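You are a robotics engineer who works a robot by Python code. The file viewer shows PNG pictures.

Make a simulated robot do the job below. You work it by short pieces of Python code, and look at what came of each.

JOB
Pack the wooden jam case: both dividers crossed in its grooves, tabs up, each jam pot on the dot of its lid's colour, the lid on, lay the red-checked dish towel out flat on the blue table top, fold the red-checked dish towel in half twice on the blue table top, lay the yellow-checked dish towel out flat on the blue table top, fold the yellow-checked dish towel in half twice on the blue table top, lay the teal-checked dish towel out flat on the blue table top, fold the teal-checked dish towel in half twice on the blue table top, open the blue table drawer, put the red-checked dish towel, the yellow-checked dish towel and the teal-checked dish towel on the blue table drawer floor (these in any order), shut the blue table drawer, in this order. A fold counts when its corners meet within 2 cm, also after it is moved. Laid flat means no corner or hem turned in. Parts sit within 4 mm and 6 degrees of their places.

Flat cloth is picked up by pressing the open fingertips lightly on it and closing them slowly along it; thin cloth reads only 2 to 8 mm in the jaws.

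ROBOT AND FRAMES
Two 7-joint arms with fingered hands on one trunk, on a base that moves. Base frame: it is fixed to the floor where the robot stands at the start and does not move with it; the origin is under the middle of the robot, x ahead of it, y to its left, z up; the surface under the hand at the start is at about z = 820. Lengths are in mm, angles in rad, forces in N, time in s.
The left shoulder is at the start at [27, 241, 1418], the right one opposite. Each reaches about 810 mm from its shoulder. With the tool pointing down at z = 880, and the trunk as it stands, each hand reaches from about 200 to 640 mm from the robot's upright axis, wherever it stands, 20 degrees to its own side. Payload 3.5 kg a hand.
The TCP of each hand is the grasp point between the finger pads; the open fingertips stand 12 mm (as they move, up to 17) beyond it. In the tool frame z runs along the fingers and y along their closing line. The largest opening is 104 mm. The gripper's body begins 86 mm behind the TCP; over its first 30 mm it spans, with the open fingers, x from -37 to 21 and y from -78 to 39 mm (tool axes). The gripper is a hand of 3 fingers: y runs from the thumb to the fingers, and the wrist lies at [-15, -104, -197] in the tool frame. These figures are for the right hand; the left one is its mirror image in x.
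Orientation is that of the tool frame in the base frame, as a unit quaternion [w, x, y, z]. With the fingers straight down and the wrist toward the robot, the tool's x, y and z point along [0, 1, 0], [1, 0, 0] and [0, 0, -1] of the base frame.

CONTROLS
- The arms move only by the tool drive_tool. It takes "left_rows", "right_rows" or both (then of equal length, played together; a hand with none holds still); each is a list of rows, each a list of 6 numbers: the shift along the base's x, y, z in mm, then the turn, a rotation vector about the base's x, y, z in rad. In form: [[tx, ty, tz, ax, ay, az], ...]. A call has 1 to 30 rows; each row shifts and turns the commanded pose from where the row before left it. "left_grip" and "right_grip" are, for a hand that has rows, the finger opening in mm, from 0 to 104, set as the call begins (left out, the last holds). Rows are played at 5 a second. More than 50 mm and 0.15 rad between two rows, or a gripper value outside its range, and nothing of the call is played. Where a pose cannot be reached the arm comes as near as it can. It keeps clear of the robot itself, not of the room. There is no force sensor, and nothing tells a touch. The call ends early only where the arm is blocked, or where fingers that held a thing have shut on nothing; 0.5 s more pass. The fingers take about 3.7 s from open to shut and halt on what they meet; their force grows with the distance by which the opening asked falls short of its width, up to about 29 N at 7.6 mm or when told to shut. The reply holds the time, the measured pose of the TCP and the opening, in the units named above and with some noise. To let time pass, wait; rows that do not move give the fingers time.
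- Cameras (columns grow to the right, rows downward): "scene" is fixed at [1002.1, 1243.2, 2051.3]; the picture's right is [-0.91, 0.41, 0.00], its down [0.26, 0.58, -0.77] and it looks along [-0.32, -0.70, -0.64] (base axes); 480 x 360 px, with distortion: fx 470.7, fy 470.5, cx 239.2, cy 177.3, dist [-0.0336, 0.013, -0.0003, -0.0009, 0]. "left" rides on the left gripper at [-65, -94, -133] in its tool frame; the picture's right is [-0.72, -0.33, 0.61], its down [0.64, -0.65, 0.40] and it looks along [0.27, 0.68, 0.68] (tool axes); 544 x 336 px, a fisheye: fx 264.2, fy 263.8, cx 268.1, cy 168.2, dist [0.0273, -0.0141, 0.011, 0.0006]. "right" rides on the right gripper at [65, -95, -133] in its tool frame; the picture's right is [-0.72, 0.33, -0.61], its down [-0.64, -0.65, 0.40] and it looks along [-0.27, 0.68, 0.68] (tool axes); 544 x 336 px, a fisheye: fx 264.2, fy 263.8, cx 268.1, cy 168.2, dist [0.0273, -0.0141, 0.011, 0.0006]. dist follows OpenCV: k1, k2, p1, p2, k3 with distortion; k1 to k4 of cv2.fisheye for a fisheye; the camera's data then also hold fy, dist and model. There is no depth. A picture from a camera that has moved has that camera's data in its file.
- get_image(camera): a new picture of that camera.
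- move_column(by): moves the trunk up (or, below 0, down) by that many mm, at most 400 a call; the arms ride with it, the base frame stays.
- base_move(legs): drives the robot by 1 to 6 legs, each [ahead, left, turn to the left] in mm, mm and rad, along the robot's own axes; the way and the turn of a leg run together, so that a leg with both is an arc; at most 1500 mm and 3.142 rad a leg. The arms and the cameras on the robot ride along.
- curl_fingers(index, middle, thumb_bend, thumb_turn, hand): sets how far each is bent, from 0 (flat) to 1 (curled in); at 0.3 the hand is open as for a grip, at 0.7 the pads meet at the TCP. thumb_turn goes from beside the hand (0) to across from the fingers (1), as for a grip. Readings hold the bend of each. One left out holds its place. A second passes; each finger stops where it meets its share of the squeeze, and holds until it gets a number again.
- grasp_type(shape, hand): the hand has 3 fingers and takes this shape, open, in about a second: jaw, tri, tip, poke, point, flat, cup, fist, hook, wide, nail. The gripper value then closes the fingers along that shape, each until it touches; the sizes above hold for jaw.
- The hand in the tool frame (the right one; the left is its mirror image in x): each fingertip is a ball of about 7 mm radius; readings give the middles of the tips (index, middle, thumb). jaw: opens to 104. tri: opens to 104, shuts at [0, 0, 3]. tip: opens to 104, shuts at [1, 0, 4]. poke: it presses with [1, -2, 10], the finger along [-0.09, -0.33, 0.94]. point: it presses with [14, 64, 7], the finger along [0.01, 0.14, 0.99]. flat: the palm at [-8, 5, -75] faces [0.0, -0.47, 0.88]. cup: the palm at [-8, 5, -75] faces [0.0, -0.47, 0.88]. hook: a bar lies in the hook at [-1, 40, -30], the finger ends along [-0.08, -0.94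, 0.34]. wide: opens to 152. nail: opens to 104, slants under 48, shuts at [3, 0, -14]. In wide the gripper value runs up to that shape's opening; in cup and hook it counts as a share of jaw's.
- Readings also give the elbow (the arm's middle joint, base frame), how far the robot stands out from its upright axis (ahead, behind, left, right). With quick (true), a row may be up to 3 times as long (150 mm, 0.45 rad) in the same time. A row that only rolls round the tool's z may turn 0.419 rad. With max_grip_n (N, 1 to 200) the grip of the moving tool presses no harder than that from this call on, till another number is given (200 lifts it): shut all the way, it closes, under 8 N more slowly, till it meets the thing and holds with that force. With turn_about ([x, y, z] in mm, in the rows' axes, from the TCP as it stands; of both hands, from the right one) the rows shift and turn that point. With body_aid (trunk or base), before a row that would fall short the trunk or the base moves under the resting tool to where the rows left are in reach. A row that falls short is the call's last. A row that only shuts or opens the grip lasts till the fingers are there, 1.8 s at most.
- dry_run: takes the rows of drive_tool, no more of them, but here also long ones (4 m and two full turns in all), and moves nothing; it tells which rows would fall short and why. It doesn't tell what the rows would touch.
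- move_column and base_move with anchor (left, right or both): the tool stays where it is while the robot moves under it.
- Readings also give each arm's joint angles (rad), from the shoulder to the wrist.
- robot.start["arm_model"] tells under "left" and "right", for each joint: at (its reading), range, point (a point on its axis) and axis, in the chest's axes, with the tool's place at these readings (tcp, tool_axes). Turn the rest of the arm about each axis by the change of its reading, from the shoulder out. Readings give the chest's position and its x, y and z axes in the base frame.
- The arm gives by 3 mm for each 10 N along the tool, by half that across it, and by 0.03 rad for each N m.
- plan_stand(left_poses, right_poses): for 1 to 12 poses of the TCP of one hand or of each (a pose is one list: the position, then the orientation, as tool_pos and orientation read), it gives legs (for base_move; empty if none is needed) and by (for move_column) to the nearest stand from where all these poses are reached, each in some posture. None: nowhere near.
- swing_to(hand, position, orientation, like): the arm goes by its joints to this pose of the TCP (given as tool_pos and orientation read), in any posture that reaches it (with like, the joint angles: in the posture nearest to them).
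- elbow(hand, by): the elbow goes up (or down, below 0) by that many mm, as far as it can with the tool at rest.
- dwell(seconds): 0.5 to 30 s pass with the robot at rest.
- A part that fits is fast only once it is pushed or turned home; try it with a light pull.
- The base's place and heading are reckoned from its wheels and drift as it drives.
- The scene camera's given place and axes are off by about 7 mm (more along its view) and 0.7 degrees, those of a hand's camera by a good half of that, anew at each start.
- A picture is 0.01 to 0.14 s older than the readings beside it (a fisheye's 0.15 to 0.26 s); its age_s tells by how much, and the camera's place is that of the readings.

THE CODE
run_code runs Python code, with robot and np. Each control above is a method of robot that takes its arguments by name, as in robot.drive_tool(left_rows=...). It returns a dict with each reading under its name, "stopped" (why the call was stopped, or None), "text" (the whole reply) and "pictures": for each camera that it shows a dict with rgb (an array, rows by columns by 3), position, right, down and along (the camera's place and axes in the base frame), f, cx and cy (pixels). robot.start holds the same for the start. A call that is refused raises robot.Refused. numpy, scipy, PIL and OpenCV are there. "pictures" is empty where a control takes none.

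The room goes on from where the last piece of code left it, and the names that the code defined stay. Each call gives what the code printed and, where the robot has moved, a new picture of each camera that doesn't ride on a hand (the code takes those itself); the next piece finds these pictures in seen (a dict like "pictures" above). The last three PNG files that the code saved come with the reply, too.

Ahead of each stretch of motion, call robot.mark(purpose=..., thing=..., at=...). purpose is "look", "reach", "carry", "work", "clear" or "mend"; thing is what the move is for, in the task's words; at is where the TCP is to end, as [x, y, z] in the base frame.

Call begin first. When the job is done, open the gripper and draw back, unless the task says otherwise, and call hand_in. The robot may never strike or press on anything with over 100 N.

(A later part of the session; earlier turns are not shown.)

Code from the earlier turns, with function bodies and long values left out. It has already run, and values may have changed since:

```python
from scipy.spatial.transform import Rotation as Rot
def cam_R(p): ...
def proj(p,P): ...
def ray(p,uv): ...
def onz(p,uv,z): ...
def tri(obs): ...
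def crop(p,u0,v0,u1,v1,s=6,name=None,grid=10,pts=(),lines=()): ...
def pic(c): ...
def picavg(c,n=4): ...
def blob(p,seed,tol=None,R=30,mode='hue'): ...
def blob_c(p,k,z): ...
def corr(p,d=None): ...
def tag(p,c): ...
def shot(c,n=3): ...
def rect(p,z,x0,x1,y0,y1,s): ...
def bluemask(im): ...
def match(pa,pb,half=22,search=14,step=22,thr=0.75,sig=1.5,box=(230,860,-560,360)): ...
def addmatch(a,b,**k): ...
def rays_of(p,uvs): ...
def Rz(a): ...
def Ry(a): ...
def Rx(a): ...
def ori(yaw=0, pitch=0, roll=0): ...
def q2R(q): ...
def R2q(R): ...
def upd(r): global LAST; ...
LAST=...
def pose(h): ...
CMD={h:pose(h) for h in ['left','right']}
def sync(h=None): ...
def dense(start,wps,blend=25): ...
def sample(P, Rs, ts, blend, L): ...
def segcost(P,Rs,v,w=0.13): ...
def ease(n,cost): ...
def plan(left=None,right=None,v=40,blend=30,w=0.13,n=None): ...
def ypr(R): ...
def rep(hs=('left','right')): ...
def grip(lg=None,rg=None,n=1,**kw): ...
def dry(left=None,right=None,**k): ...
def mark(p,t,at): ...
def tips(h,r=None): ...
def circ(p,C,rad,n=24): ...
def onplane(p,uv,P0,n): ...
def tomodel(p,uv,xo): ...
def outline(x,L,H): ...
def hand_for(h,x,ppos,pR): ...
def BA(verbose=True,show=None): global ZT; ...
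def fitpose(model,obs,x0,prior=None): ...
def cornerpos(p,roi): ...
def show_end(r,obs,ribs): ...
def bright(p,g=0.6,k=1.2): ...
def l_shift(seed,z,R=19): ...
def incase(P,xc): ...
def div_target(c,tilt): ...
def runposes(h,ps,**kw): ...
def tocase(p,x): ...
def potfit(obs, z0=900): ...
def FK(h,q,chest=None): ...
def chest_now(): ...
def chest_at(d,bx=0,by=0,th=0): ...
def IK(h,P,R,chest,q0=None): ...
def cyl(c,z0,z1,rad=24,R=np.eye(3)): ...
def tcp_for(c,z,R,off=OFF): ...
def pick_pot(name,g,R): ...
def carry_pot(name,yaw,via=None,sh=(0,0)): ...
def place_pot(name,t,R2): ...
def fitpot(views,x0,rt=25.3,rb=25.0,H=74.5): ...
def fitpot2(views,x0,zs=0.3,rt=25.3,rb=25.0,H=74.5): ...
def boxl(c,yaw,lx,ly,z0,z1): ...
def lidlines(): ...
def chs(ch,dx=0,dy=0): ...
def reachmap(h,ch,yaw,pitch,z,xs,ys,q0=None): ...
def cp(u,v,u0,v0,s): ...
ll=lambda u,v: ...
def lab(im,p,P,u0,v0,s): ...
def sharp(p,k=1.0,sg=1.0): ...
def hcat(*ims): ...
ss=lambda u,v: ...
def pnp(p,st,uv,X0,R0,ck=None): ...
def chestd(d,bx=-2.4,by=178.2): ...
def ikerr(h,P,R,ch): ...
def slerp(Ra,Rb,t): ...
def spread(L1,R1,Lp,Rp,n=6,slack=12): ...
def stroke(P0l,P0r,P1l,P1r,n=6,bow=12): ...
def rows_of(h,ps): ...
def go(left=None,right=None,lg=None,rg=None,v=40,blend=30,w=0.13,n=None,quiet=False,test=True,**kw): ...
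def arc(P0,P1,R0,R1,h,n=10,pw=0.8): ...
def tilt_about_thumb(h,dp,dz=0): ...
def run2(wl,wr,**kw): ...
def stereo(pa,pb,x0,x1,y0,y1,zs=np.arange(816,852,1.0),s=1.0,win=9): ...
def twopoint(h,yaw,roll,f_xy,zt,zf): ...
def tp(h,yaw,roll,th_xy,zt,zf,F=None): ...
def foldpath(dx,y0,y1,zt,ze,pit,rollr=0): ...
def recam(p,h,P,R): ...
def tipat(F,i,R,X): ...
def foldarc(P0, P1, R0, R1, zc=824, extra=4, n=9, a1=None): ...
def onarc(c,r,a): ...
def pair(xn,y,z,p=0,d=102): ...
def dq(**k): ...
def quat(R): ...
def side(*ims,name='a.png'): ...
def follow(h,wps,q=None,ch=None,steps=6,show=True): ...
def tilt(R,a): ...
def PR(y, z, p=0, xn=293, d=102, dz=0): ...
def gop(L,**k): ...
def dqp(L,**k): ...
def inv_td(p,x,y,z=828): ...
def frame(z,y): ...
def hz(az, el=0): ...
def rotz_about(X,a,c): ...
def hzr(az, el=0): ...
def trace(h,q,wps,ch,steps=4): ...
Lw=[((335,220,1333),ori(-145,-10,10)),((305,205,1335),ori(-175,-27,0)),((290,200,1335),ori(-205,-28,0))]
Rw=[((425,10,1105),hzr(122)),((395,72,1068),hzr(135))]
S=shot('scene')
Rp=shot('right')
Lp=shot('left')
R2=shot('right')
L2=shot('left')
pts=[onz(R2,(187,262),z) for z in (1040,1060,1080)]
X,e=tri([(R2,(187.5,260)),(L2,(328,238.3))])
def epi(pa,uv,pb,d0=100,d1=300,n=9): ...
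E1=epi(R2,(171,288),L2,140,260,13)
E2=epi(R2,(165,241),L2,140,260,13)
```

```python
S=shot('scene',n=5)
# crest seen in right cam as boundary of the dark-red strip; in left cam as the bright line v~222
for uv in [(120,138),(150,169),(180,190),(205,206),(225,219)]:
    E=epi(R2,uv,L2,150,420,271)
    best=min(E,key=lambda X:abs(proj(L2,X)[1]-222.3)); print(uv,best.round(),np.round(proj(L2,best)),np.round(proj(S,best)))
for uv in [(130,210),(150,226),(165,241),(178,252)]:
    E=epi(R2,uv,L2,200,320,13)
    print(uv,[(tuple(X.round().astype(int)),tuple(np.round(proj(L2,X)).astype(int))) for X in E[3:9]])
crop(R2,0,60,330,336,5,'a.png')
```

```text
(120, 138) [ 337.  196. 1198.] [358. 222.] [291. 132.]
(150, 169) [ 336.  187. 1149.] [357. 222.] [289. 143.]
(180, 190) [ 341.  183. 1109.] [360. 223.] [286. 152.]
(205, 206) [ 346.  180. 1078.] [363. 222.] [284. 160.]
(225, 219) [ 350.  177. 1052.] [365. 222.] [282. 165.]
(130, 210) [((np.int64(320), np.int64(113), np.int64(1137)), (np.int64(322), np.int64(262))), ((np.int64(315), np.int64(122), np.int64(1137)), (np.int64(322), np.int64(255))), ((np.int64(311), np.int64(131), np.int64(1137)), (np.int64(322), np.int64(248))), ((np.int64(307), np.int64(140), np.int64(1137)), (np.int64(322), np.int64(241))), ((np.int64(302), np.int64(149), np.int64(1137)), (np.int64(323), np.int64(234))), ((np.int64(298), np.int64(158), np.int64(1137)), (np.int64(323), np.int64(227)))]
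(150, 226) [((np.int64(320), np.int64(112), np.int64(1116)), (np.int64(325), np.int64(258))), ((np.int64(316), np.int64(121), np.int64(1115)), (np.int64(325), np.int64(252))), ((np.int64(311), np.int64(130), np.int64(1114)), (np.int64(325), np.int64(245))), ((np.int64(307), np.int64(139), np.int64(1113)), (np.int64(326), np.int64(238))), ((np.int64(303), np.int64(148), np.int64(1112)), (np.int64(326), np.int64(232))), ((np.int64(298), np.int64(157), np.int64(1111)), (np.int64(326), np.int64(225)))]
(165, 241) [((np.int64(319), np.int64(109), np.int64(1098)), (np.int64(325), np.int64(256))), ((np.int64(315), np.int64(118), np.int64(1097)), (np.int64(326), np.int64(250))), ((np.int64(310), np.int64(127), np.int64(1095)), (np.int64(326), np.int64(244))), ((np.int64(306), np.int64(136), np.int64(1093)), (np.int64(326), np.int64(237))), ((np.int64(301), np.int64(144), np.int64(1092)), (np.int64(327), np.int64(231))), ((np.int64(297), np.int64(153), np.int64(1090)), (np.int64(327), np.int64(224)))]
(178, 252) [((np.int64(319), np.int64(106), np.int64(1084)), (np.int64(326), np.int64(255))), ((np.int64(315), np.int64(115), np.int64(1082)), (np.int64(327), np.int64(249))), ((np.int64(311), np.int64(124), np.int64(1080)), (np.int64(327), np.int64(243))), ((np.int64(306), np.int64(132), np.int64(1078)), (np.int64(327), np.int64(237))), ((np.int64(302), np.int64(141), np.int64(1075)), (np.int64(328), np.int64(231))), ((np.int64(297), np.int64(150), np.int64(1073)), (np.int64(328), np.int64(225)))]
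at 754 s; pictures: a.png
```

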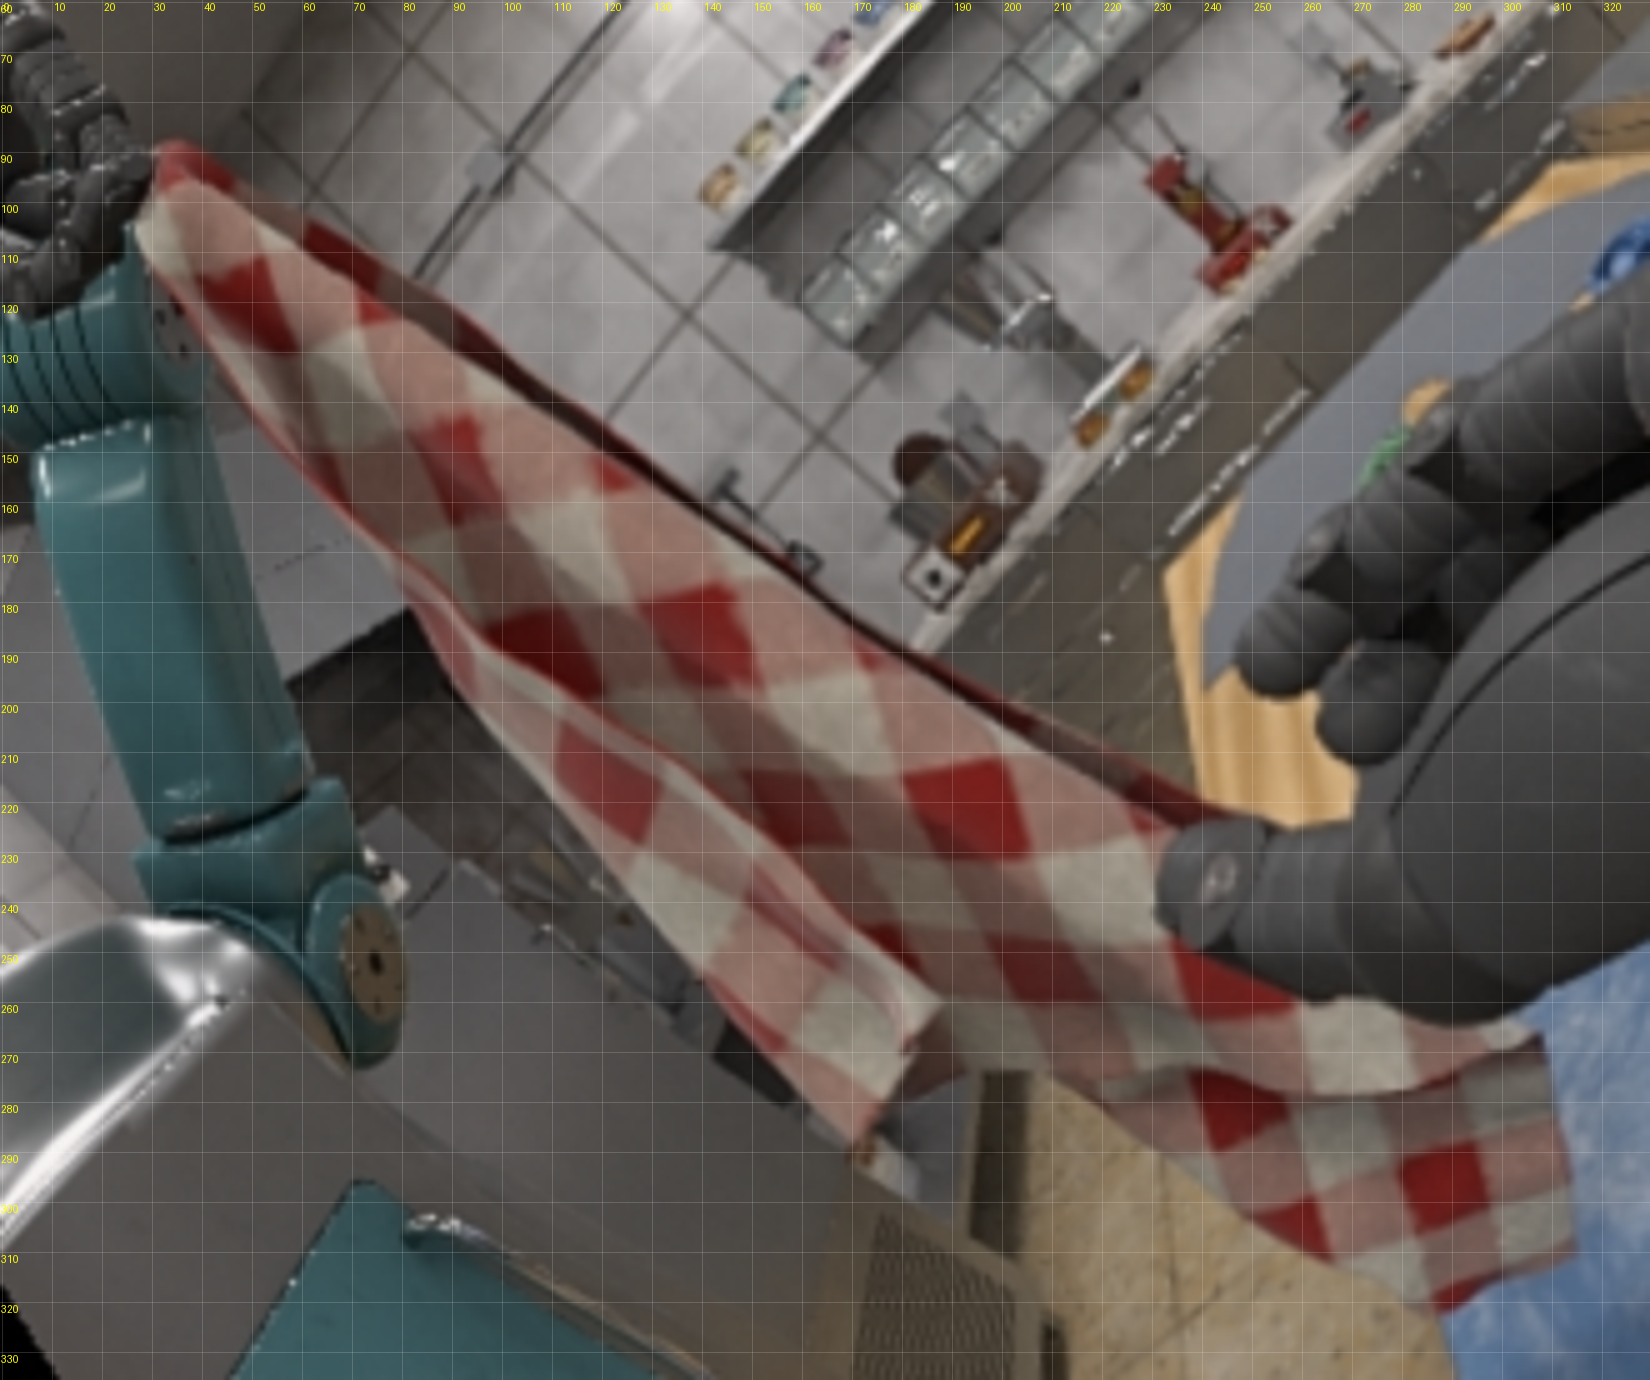

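```python
T=np.array([307.5,127.9,1066.8]); nin=np.array([-0.41,0.80,-0.43])
def appr(az,el,n,k=1.0):
    a=np.array([np.cos(np.radians(az))*np.cos(np.radians(el)),np.sin(np.radians(az))*np.cos(np.radians(el)),np.sin(np.radians(el))])
    y0=hzr(az,el)[:,1]; y1=n-(n@a)*a; y1/=np.linalg.norm(y1)
    y=y0*(1-k)+y1*k
    return frame(a,y)
for az,el,k in [(165,30,1),(160,30,1),(155,30,0.8),(150,35,0.8),(160,20,0.6),(150,25,0.6)]:
    R=appr(az,el,nin,k); a=R[:,2]; G=T+8*a
    print(az,el,k,'oop',round(np.degrees(np.arcsin(a@nin/np.linalg.norm(nin)))),'wrist',(G+R@[-15,-104,-197]).round(),dq(right=[(G-45*a,R),(G,R)],v=20)[:150])
    print('    ',IK('right',G-45*a,R,chest_now()))
```

```text
165 30 1 oop 18 wrist [ 475.   -4. 1027.] right hand would fall short: row 7, 8, 9, 10 (row 7: joint 6 at its end (1 is at the shoulder); short by 4.0 mm and 0.052 rad; another posture of the 
     (array([ 1.32,  0.2 , -1.53,  0.54,  2.83, -1.98,  0.57]), np.float64(23.48592344926991), array([ 230.98,  -93.06, 1108.99]))
160 30 1 oop 21 wrist [ 466.  -15. 1032.] right hand would fall short: row 9, 10 (row 9: joint 5, 6 at its end (1 is at the shoulder); short by 8.0 mm and 0.122 rad; another posture of the arm
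     (array([ 1.32,  0.21, -1.53,  0.52,  2.83, -1.98,  0.61]), np.float64(13.388108319879823), array([ 230.97,  -94.64, 1109.45]))
155 30 0.8 oop 24 wrist [ 447.  -32. 1024.] every row is in reach
     (array([ 1.17,  0.21, -1.03,  0.54,  2.48, -1.98,  0.66]), np.float64(0.0019797666730635897), array([ 217.92,  -98.16, 1080.69]))
150 35 0.8 oop 22 wrist [ 434.  -39. 1013.] every row is in reach
     (array([ 1.1 ,  0.28, -1.  ,  0.69,  2.53, -1.89,  0.79]), np.float64(0.0007097528639733873), array([ 203.93, -120.71, 1062.81]))
160 20 0.6 oop 28 wrist [ 452.  -30. 1035.] every row is in reach
     (array([ 1.22,  0.17, -1.01,  0.48,  2.44, -1.98,  0.37]), np.float64(0.003088220157631931), array([ 224.91,  -88.13, 1092.97]))
150 25 0.6 oop 30 wrist [ 425.  -49. 1028.] every row is in reach
     (array([ 1.07,  0.37, -0.96,  0.86,  2.5 , -1.73,  0.59]), np.float64(0.0003463043102046213), array([ 196.09, -146.02, 1061.87]))
at 754 s; pictures: scene
```

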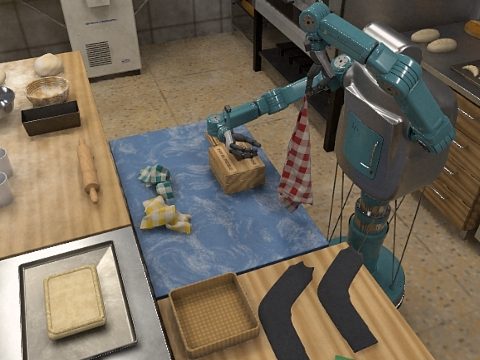

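```python
Rg=appr(150,35,nin,0.8); a=Rg[:,2]; G=T+8*a+1.5*Rg[:,0]-1.0*Rg[:,1]
mark('reach','red-checked dish towel',G)
go(right=[(G-50*a+[0,0,8],Rg),(G-32*a,Rg)],v=22,w=0.1,rg=24,blend=15)
upd(robot.dwell(seconds=1))
Rp=shot('right');Lp=shot('left');S=shot('scene')
side(crop(Rp,150,140,330,320,5,None,pts=[T]),crop(Lp,280,190,390,300,7,None,pts=[T]+list(tips('right'))),name='a.png')
```

```text
t 757.6 rows 14 stopped None
right [ 324.4  117.2 1056.7] [ 91.9 -37.  135.8] w 23.7 err [-1.2 -0.7  2.2] [ 0.2 -0.2 -0. ] q [1.08, 0.34, -1.02, 0.85, 2.57, -1.81, 0.84] elb [197.0, -138.0, 1059.0]
at 759 s; pictures: scene, a.png
```

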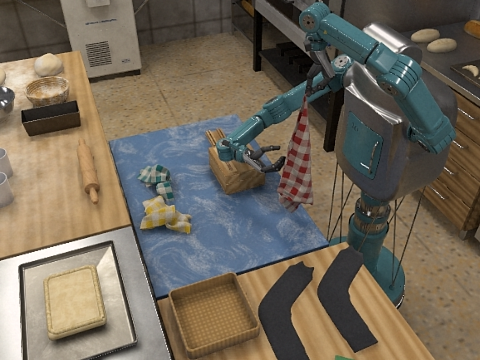

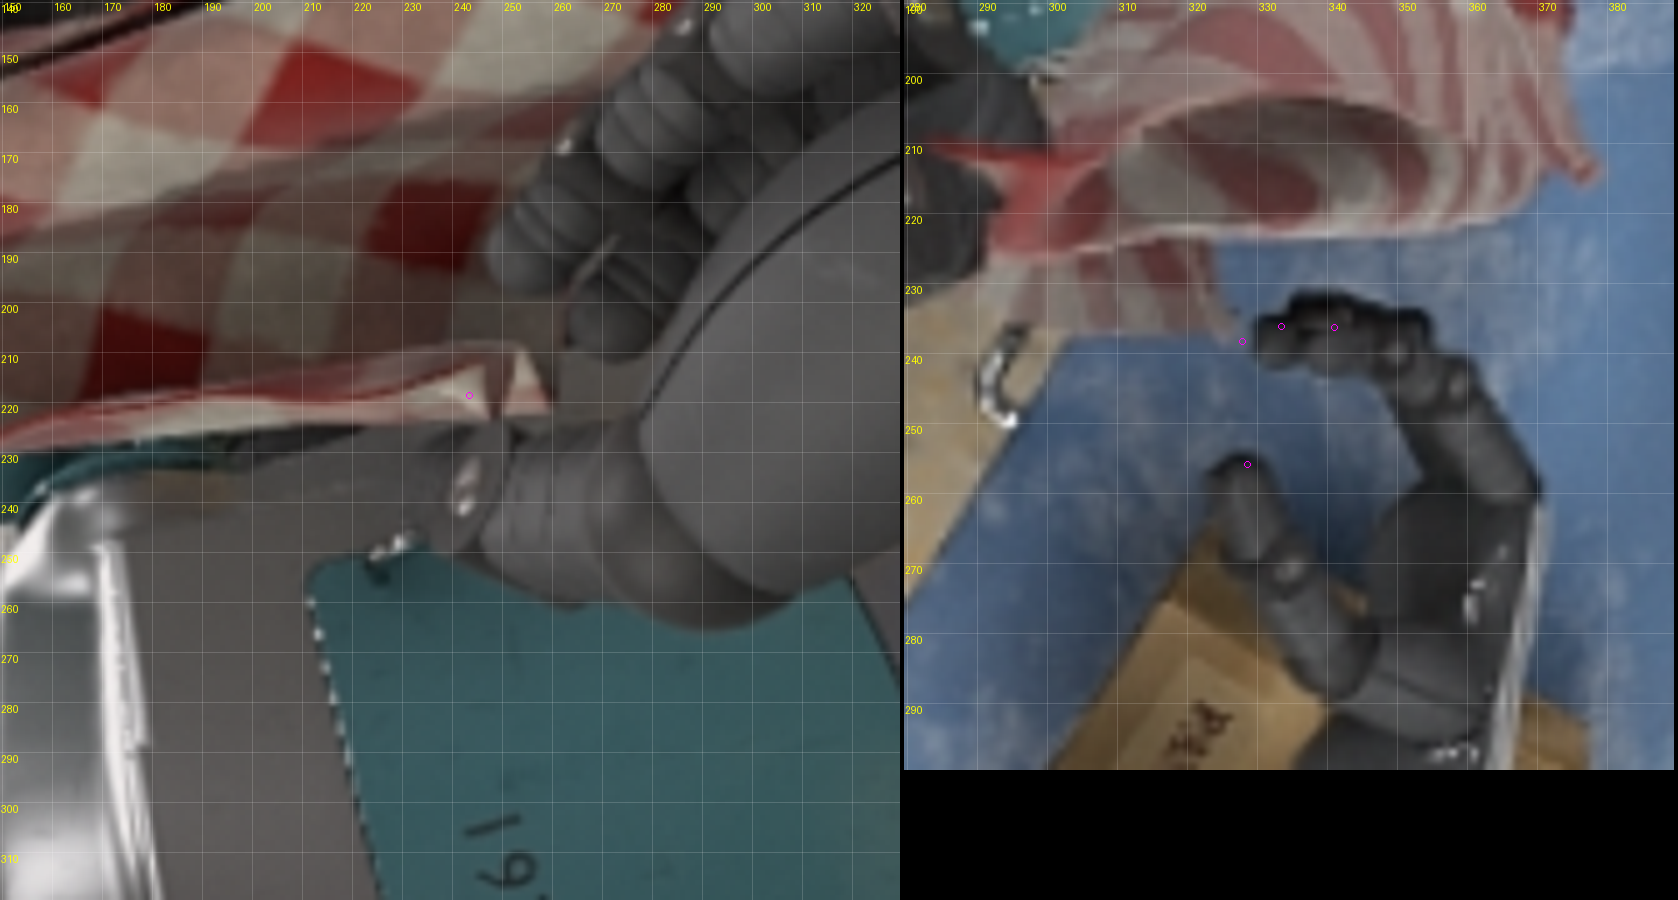

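```python
P0,R0=pose('right')
for uv in [(246,213),(254,209.5),(260,222),(248,222)]:
    for uv0 in [(187.5,260),(180,269),(171,288)]:
        X,e=tri([(R2,uv0),(Rp,uv)]); print(uv,uv0,X,e,(R0.T@(X-P0)).round(1))
crop(sharp(Rp),215,185,295,250,16,'a.png',pts=[T,(305.7,131,1066)])
```

```text
(246, 213) (187.5, 260) [ 303.1  136.  1063.8] [[0.3, 0.5], [-0.7, -0.1]] [-2.8 11.1 26.7]
(246, 213) (180, 269) [ 282.4  150.4 1060.7] [[-0.7, -1.2], [1.6, 0.4]] [-12.7  25.   45.5]
(246, 213) (171, 288) [ 244.   174.  1052.6] [[-3.1, -6.6], [7.8, 2.7]] [-33.7  49.7  77.9]
(254, 209.5) (187.5, 260) [ 299.2  141.5 1059.1] [[2.0, 2.8], [-4.3, -0.6]] [-5.8 18.4 29. ]
(254, 209.5) (180, 269) [ 276.7  157.8 1055.2] [[0.9, 1.4], [-1.9, -0.3]] [-16.5  34.4  49.5]
(254, 209.5) (171, 288) [ 232.3  187.4 1044.7] [[-2.0, -3.5], [4.4, 1.2]] [-40.4  65.5  87.2]
(260, 222) (187.5, 260) [ 307.9  123.2 1061.7] [[4.3, 5.2], [-8.5, -0.7]] [-6.3  2.  16.9]
(260, 222) (180, 269) [ 287.9  136.5 1058.3] [[3.1, 4.0], [-6.1, -0.6]] [-16.4  15.2  34.6]
(260, 222) (171, 288) [ 247.   161.8 1048.7] [[-0.2, -0.3], [0.5, 0.1]] [-39.2  42.3  68.5]
(248, 222) (187.5, 260) [ 308.7  123.9 1066.1] [[1.1, 1.7], [-2.6, -0.4]] [-3.  -0.1 19.1]
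(248, 222) (180, 269) [ 289.6  136.5 1063.4] [[0.1, 0.2], [-0.2, -0.0]] [-12.3  12.1  36.3]
(248, 222) (171, 288) [ 253.4  157.6 1055.9] [[-2.6, -4.9], [6.1, 1.8]] [-32.5  34.4  66.4]
at 759 s; pictures: a.png
```

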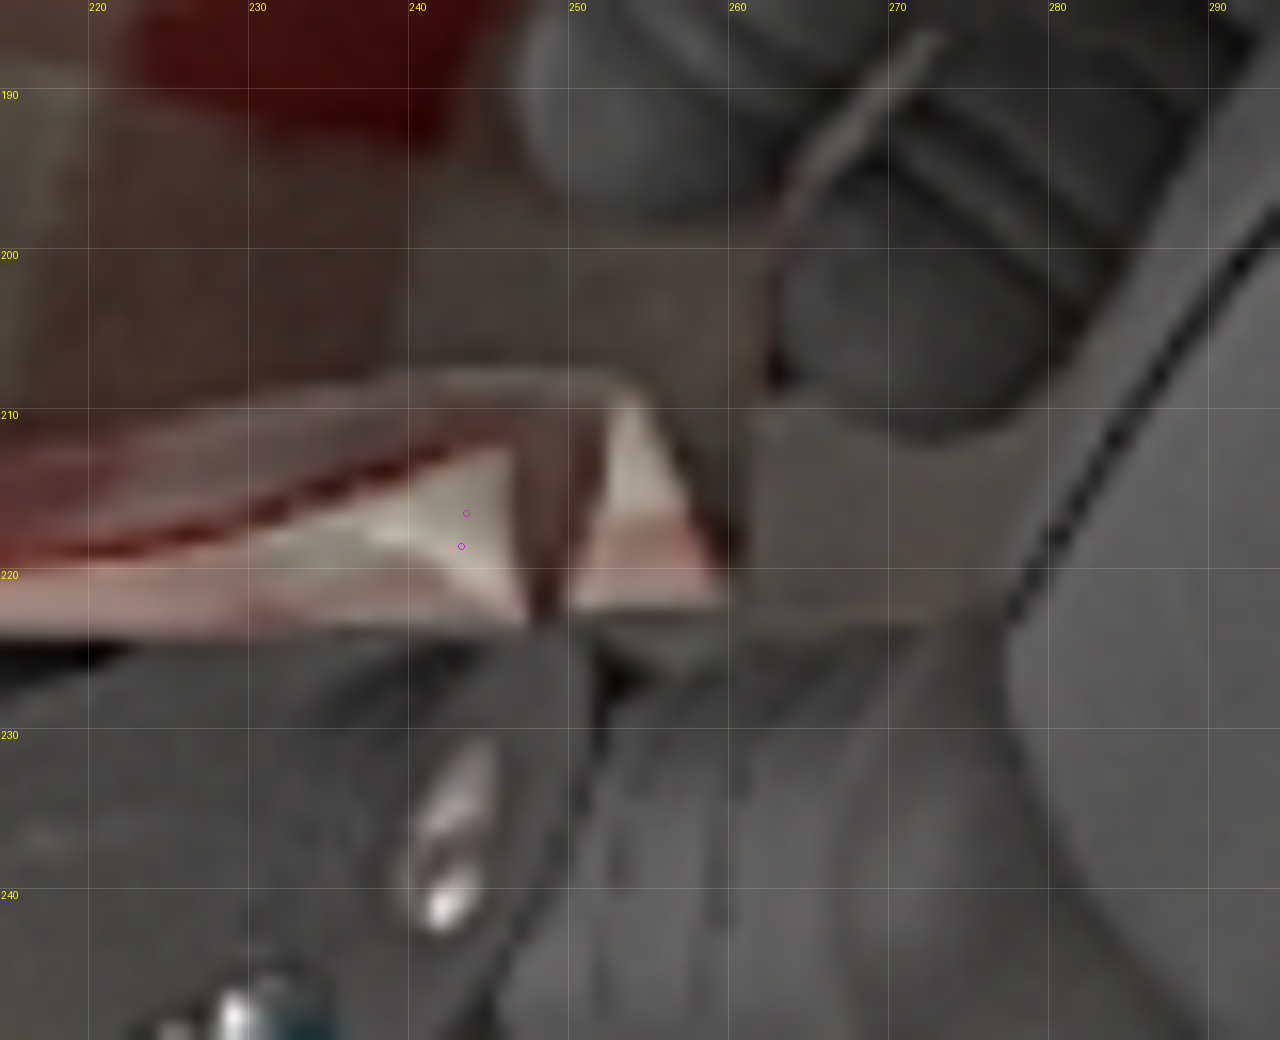

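```python
P0,R0=CMD['right']; Pm,Rm=pose('right')
G=P0+R0@np.array([-1.5,7.0,35.0])
mark('reach','red-checked dish towel',G)
go(right=[(P0+R0@np.array([-1,6,12.]),R0),(G,R0)],v=10,blend=6)
upd(robot.dwell(seconds=0.8))
Rp=shot('right');Lp=shot('left')
side(crop(sharp(Rp),200,160,310,270,8,None,pts=[(303,136.5,1063.8)]),crop(Lp,290,210,360,280,11,None),name='a.png')
```

```text
t 760.2 rows 6 stopped None
right [ 298.4  136.9 1071.6] [ 91.8 -37.1 135.7] w 23.7 err [-1.1 -0.3  2.1] [ 0.1 -0.3 -0. ] q [1.01, 0.41, -1.0, 1.11, 2.57, -1.66, 0.92] elb [183.0, -158.0, 1048.0]
at 761 s; pictures: scene, a.png
```

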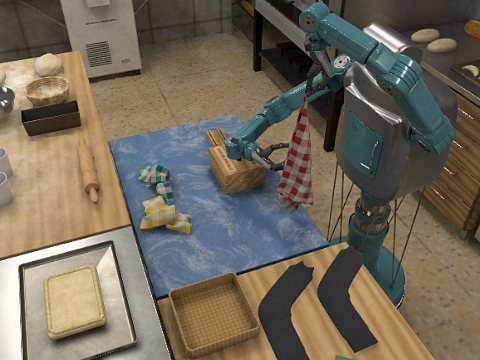

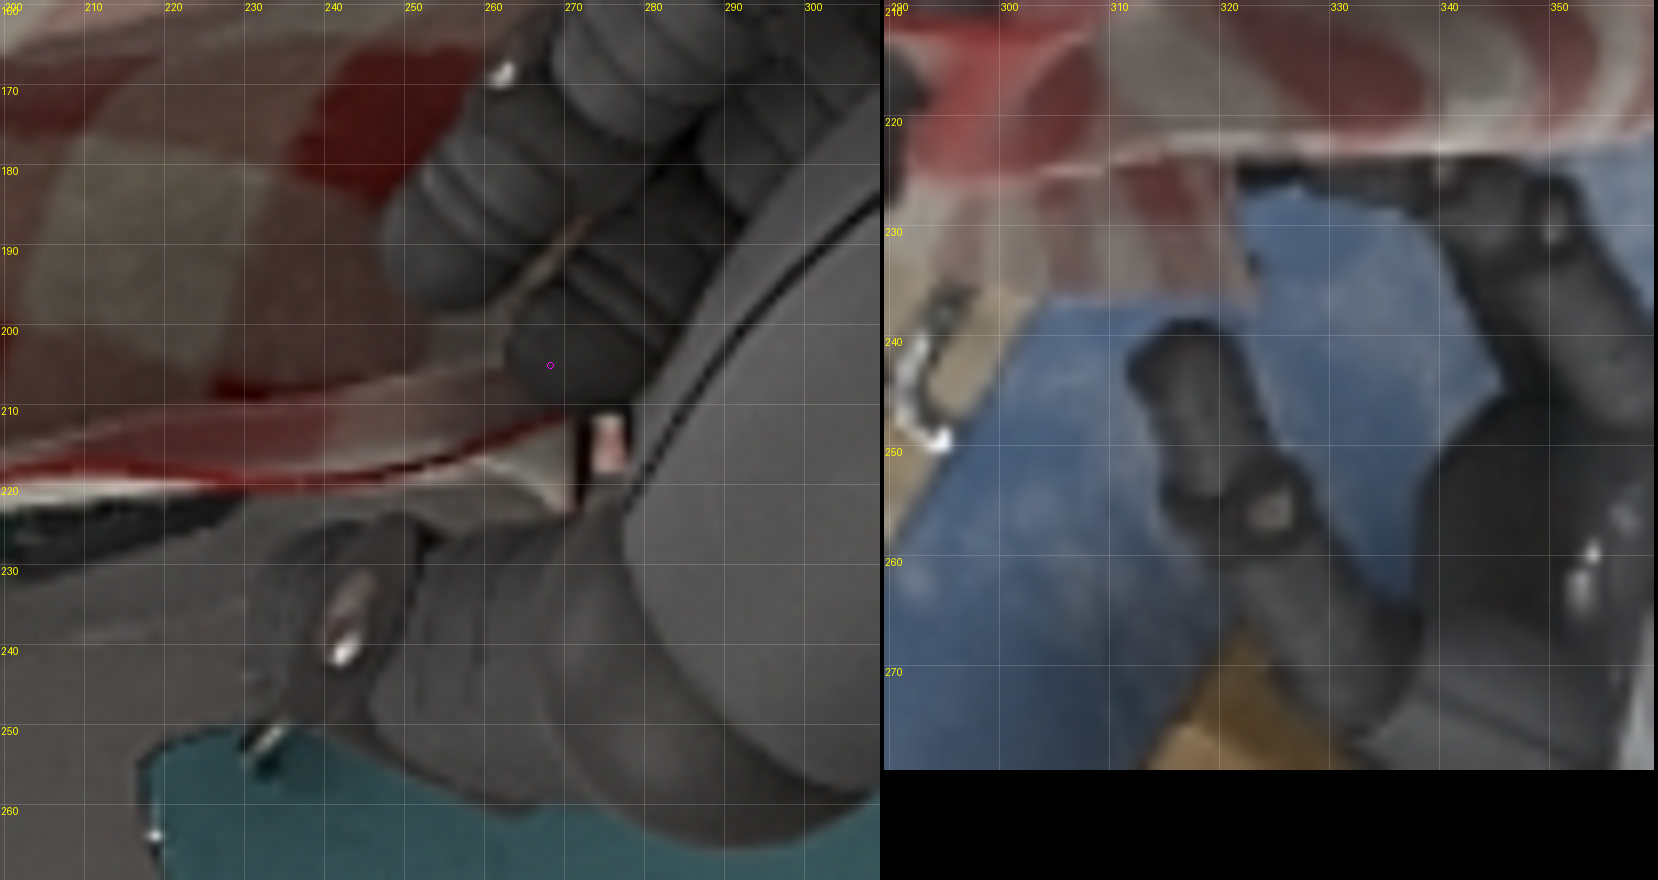

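```python
P0,R0=pose('right')
for uv in [(271,223),(271,210),(276,212),(277,218)]:
    for uvl in [(324,236),(323,231),(322.5,223)]:
        X,e=tri([(Lp,uvl),(Rp,uv)]); print(uv,uvl,X,e,(R0.T@(X-P0)).round(1))
print([ (R0.T@(np.array(t)-P0)).round(1) for t in tips('right')])
Rp=shot('right',n=6);Lp=shot('left',n=6)
side(crop(bright(Rp,0.7,1.2),235,185,295,245,14,None,pts=list(tips('right'))),crop(Lp,300,215,345,260,18,None,pts=list(tips('right'))),name='a.png')
crop(Rp,0,0,544,336,3,'b.png')
```

```text
(271, 223) (324, 236) [ 299.   126.6 1065.5] [[-0.8, 0.4], [-0.1, -2.2]] [-7.3 -4.5 -7.9]
(271, 223) (323, 231) [ 292.9  132.  1064.2] [[-1.4, 0.7], [-0.2, -3.8]] [-10.    0.7  -2.1]
(271, 223) (322.5, 223) [ 284.2  140.8 1061.9] [[-2.8, 1.5], [-0.4, -7.2]] [-13.4   9.4   6.4]
(271, 210) (324, 236) [ 301.5  129.8 1064.1] [[1.5, -0.7], [0.2, 4.3]] [-5.  -1.2 -9.2]
(271, 210) (323, 231) [ 295.4  135.4 1062.7] [[1.0, -0.5], [0.1, 2.7]] [-7.5  4.3 -3.4]
(271, 210) (322.5, 223) [ 286.8  144.5 1060.3] [[-0.3, 0.1], [-0.0, -0.7]] [-10.9  13.2   5.1]
(276, 212) (324, 236) [ 300.8  128.4 1061.2] [[1.1, -0.5], [0.1, 3.2]] [ -7.7  -0.5 -10.9]
(276, 212) (323, 231) [ 294.7  133.9 1059.6] [[0.6, -0.3], [0.1, 1.6]] [-10.4   5.   -5.2]
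(276, 212) (322.5, 223) [ 285.9  143.1 1057. ] [[-0.7, 0.3], [-0.1, -1.8]] [-14.   14.1   3.3]
(277, 218) (324, 236) [ 299.6  126.7 1061.2] [[0.1, -0.0], [0.0, 0.1]] [ -9.3  -1.8 -10.8]
(277, 218) (323, 231) [ 293.4  132.2 1059.6] [[-0.5, 0.3], [-0.1, -1.4]] [-12.1   3.7  -5. ]
(277, 218) (322.5, 223) [ 284.6  141.2 1057. ] [[-1.9, 1.0], [-0.3, -4.9]] [-15.7  12.6   3.4]
[array([ 6. , 19.2,  4.6]), array([-10.8,  18.4,   4.7]), array([ -0.6, -19.5,   2.6])]
at 761 s; pictures: a.png, b.png
```

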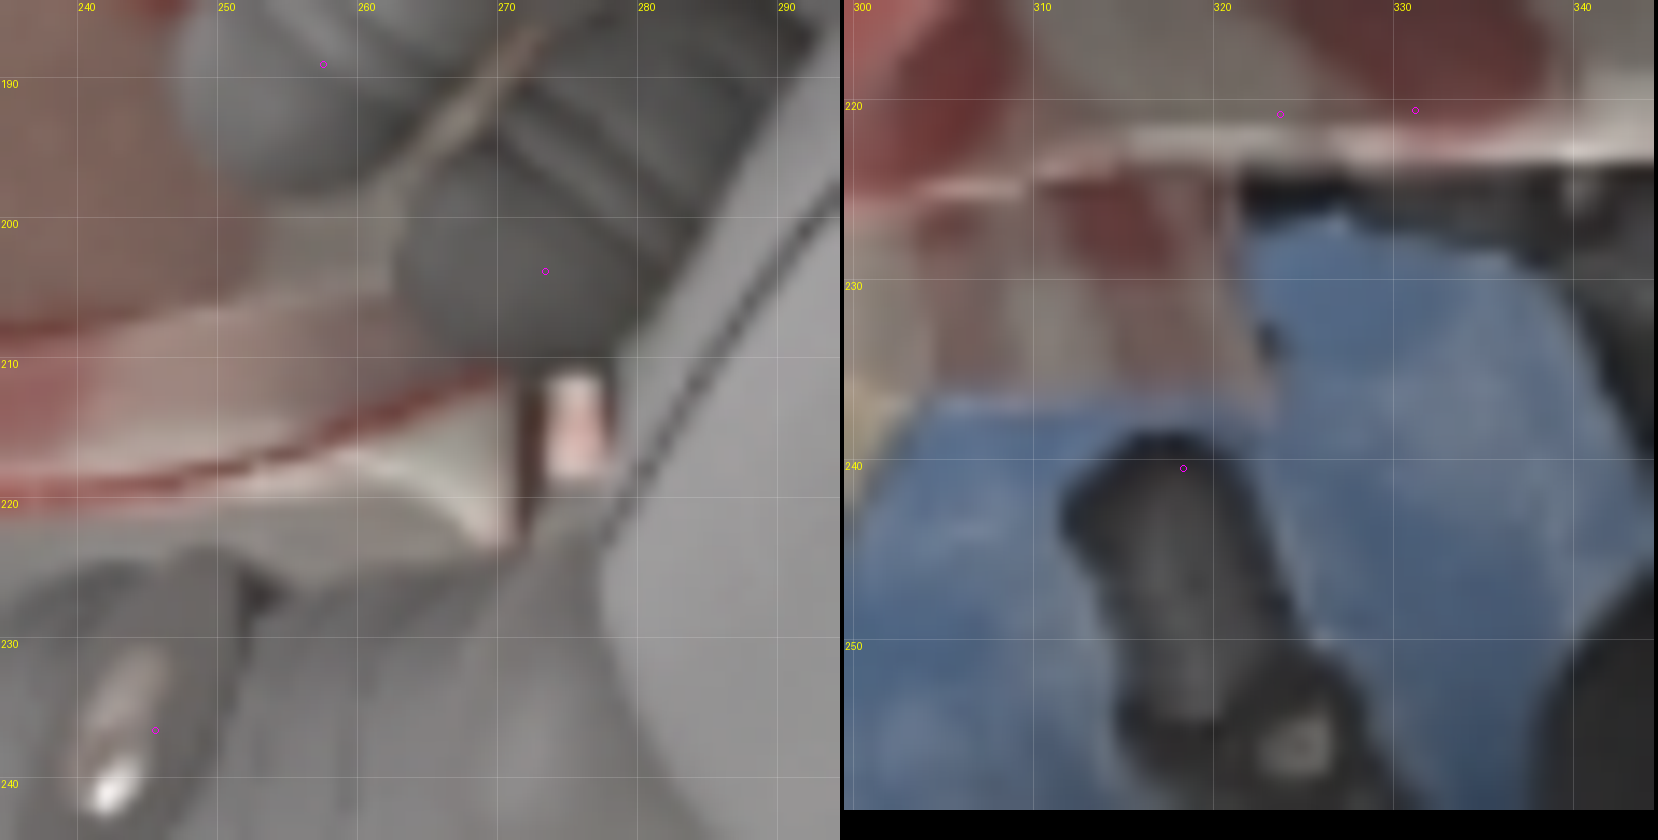

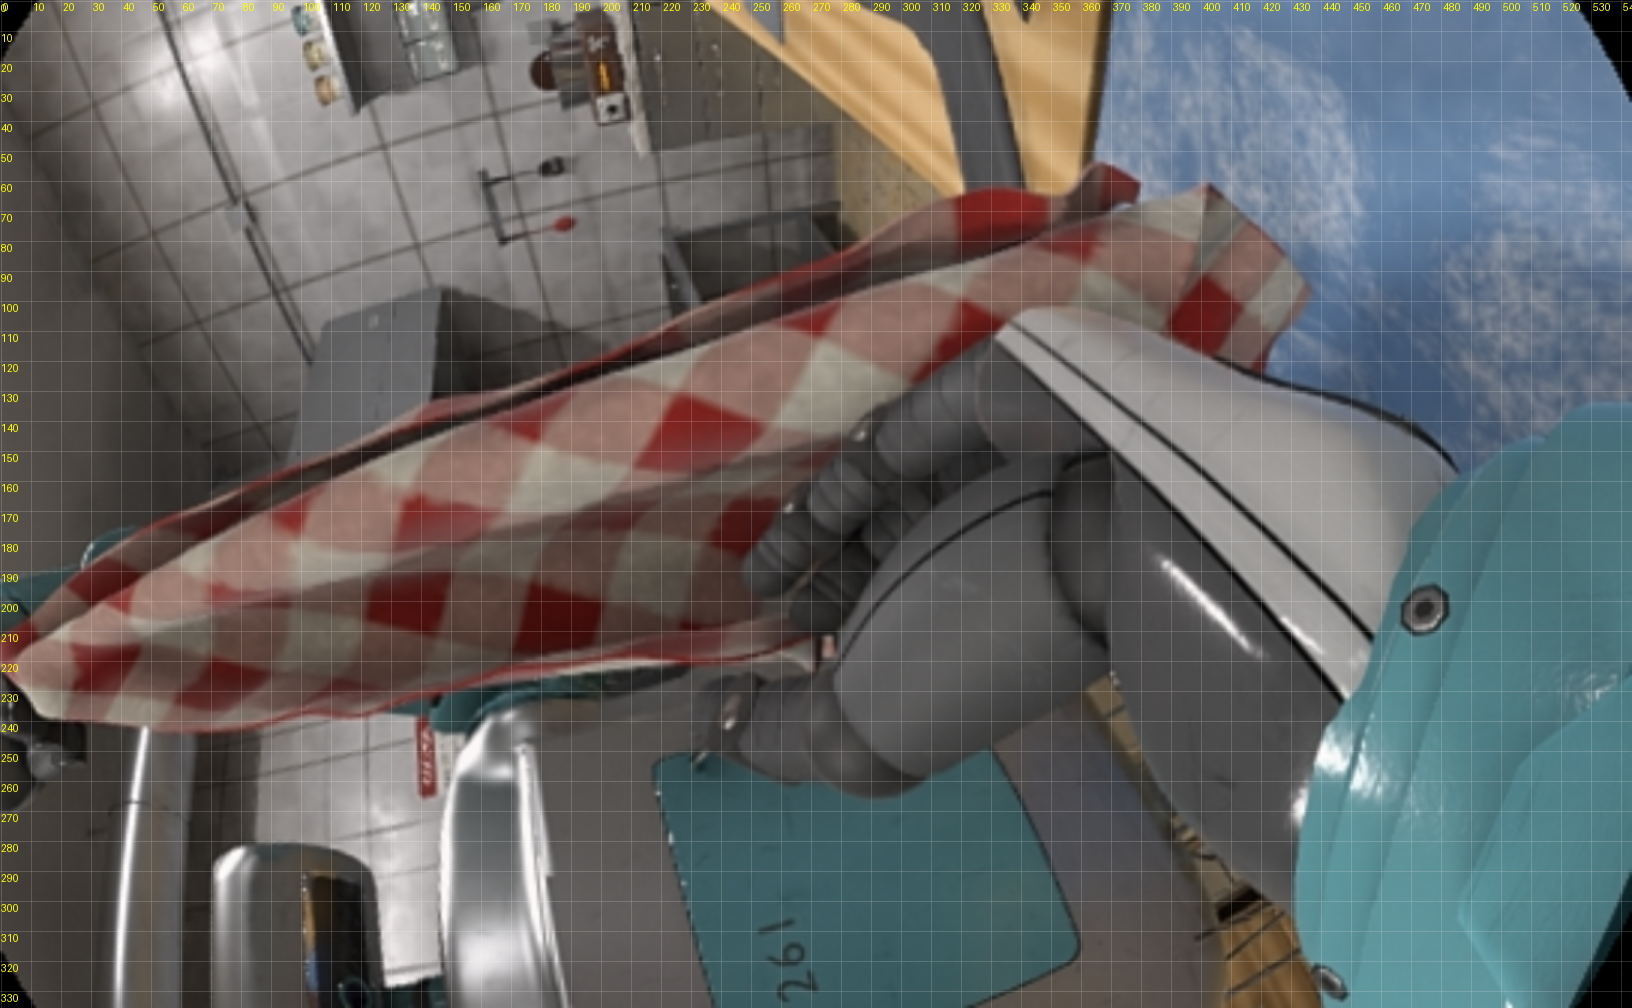

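```python
C=[(303,136.5,1063.8),(289.6,136.5,1063.4),(247,161.8,1048.7)]
for c in C: print(c,np.round(proj(L2,c),1),np.round(proj(Rp,c),1),(R0.T@(np.array(c)-P0)).round(1))
print(L2['position'])
for uv in [(329,236),(310,235),(297,234),(325,221)]:
    print(uv,[(tuple(onz(L2,uv,z).round().astype(int).tolist()),np.round(proj(R2,onz(L2,uv,z))).astype(int).tolist()) for z in (1200,1150,1100,1065,1000,900,840)])
side(crop(bright(L2,1,1),290,210,345,255,15,None,pts=C),crop(R2,150,235,205,300,12,None,pts=C),name='a.png')
```

```text
(303, 136.5, 1063.8) [328.2 232.2] [268.3 205.2] [-1.1  4.3 -7.7]
(289.6, 136.5, 1063.4) [321.2 228.4] [270.1 216.6] [-10.7   4.9   1.6]
(247, 161.8, 1048.7) [307.7 202.7] [279.7 217.8] [-37.6  35.   33.9]
[ 330.68  244.92 1493.91]
(329, 236) [((315, 167, 1200), [97, 155]), ((312, 154, 1150), [127, 193]), ((309, 141, 1100), [162, 232]), ((307, 132, 1065), [189, 259]), ((304, 115, 1000), [239, 305]), ((298, 88, 900), [308, 358]), ((295, 72, 840), [342, 380])]
(310, 235) [((295, 158, 1200), [83, 172]), ((289, 143, 1150), [111, 213]), ((282, 128, 1100), [144, 257]), ((278, 118, 1065), [170, 286]), ((270, 98, 1000), [219, 335]), ((258, 69, 900), [288, 391]), ((251, 51, 840), [321, 413])]
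(297, 234) [((280, 151, 1200), [73, 184]), ((272, 135, 1150), [100, 228]), ((263, 119, 1100), [132, 274]), ((257, 108, 1065), [157, 305]), ((246, 87, 1000), [205, 356]), ((229, 55, 900), [272, 412]), ((219, 36, 840), [305, 435])]
(325, 221) [((303, 181, 1200), [96, 162]), ((298, 170, 1150), [124, 198]), ((293, 159, 1100), [156, 236]), ((290, 151, 1065), [180, 261]), ((284, 137, 1000), [225, 303]), ((274, 115, 900), [287, 354]), ((268, 102, 840), [317, 375])]
at 761 s; pictures: a.png
```

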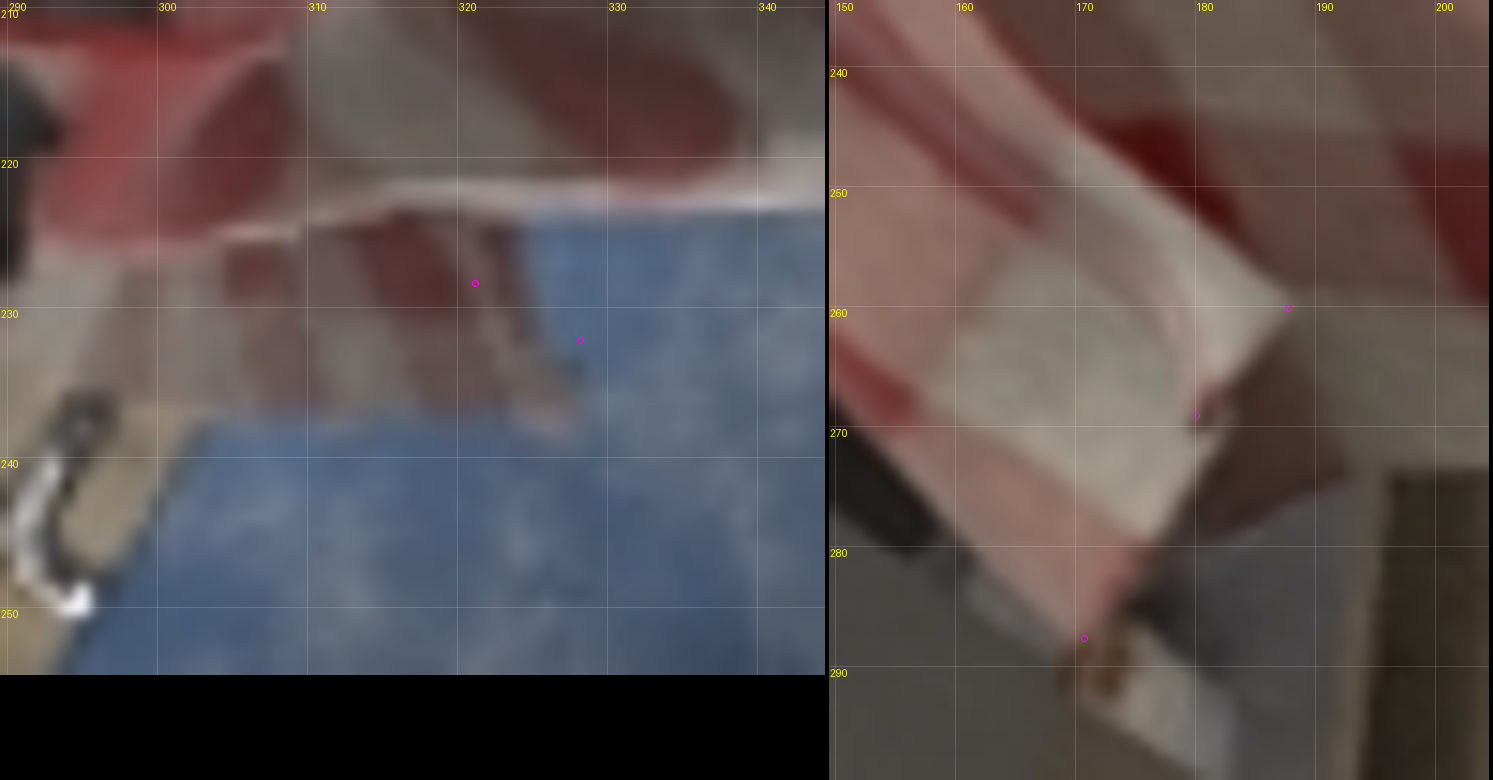

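```python
mark('reach','red-checked dish towel',CMD['right'][0])
grip(rg=0,n=5,max_grip_n=26)
Rp=shot('right',n=5);Lp=shot('left',n=5)
side(crop(bright(Rp,0.7,1.2),205,165,305,265,8,None),crop(Lp,290,205,350,265,13,None),name='a.png')
```

```text
t 763.6 stopped None [('right', 0.0, [298.3, 136.8, 1071.5])]
at 764 s; pictures: scene, a.png
```

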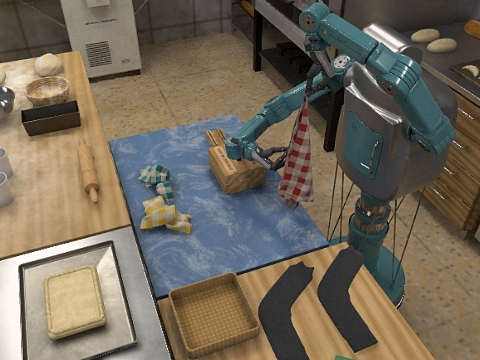

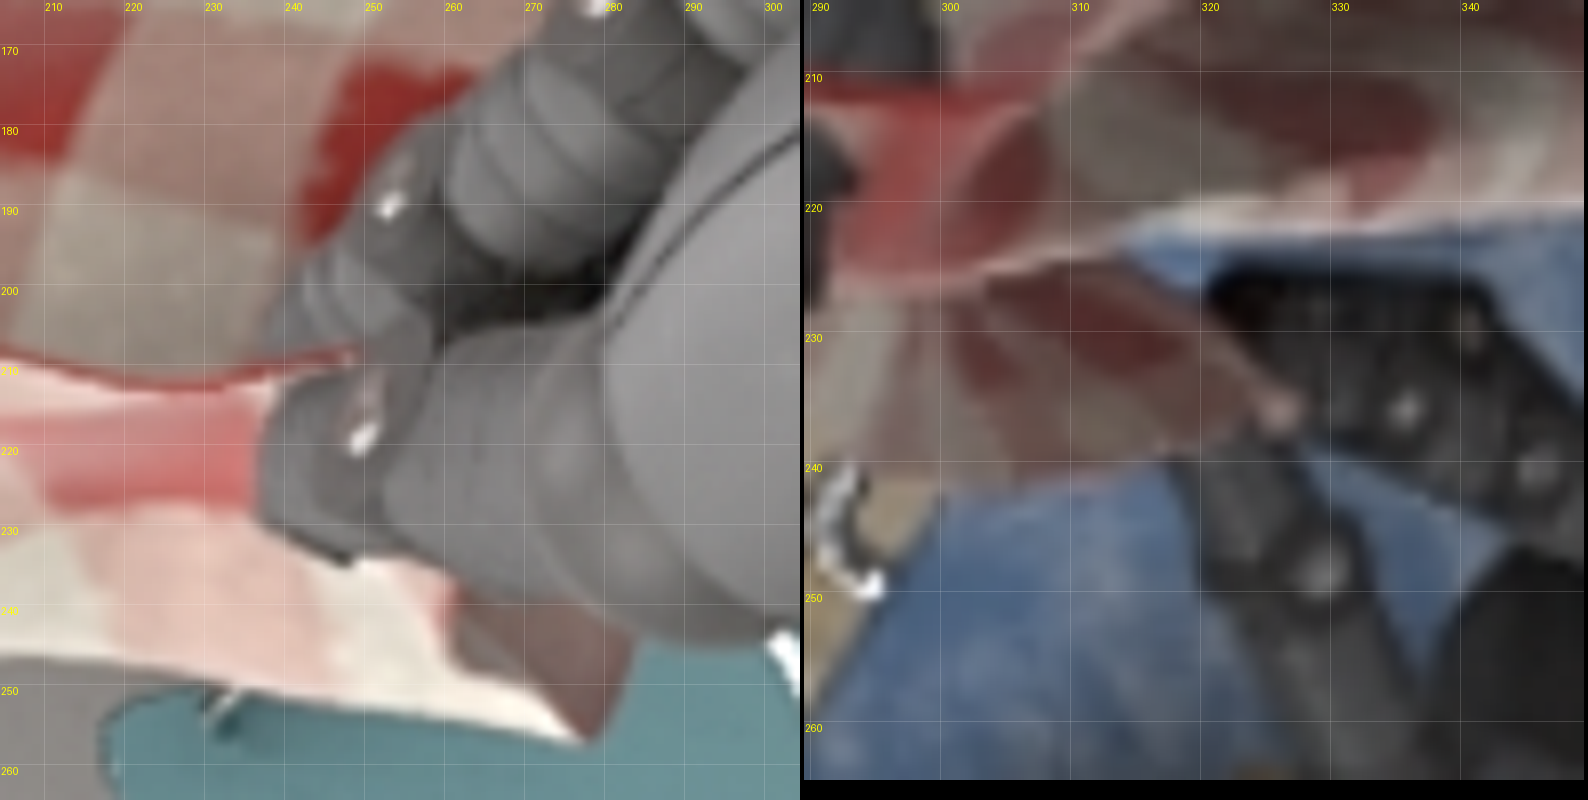

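```python
def tooldirs(h,hem,lng):
    pass
# cloth axes in each tool frame: columns hem, long, normal
def CF(hem,lng):
    hem=np.array(hem,float);hem/=np.linalg.norm(hem);lng=np.array(lng,float);lng-=lng@hem*hem;lng/=np.linalg.norm(lng)
    return np.c_[hem,lng,np.cross(hem,lng)]
CL=CF((0.38,0,0.92),(-0.92,0,0.38)); CR=CF((0.72,0,0.69),(-0.69,0,0.72))
def natL(phi): # phi: long edge direction, 0 = down, >0 toward the robot
    f=np.radians(phi); return CF((0,-1,0),(-np.sin(f),0,-np.cos(f)))@CL.T
def natR(phi):
    f=np.radians(phi); return CF((0,1,0),(-np.sin(f),0,-np.cos(f)))@CR.T
def ang(A,B): return np.degrees(np.linalg.norm(Rot.from_matrix(A@B.T).as_rotvec()))
def ikb(h,P,R,ch):
    best=(1e9,None)
    for q in ([1.0,0.6,-0.4,1.8,0.8,-1.4,0.2],[1.8,0.58,-1.5,2.4,1.0,-1.7,1.8],[1.5,0.3,-1.0,0.9,2.4,-1.5,0.0],[2.0,0.2,-0.9,0.9,2.3,-1.8,-1.5]):
        q1,e,el=IK(h,np.array(P,float),R,ch,q)
        if e<best[0]: best=(e,q1)
        if e<1: break
    return best
ch=chestd(290,-113.2,175.5)
cands=[(y,p,r) for y in (-90,-110,-130,-150) for p in (0,20,40) for r in (0,20,40)]
for P,phi in [((520,343,1245),0),((400,343,1150),-15),((245,343,1000),0),((480,343,835),60)]:
    res=[]
    for c in cands:
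        R=ori(*c); e,q=ikb('left',P,R,ch)
        if e<1: res.append((round(ang(R,natL(phi))),c))
    print(P,sorted(res)[:8],len(res))
```

```text
(520, 343, 1245) [(72, (-110, 20, 40)), (75, (-110, 0, 40)), (75, (-110, 40, 40)), (90, (-90, 20, 40)), (90, (-90, 40, 20)), (91, (-90, 40, 40)), (93, (-90, 0, 40)), (93, (-90, 20, 20))] 9
(400, 343, 1150) [(46, (-150, 0, 40)), (52, (-150, 20, 40)), (61, (-150, 0, 20)), (61, (-130, 0, 40)), (65, (-150, 40, 40)), (65, (-130, 20, 40)), (73, (-130, 40, 40)), (74, (-130, 0, 20))] 29
(245, 343, 1000) [(41, (-150, 0, 40)), (42, (-150, 20, 40)), (51, (-150, 40, 40)), (55, (-150, 20, 20)), (56, (-150, 0, 20)), (56, (-130, 20, 40)), (57, (-130, 0, 40)), (60, (-150, 40, 20))] 29
(480, 343, 835) [(47, (-110, 40, 20)), (54, (-130, 20, 40)), (55, (-110, 40, 40)), (57, (-90, 40, 0)), (62, (-90, 40, 20)), (63, (-110, 20, 20)), (65, (-150, 0, 40)), (67, (-110, 20, 40))] 21
at 764 s; pictures: none, as the robot has not moved
```

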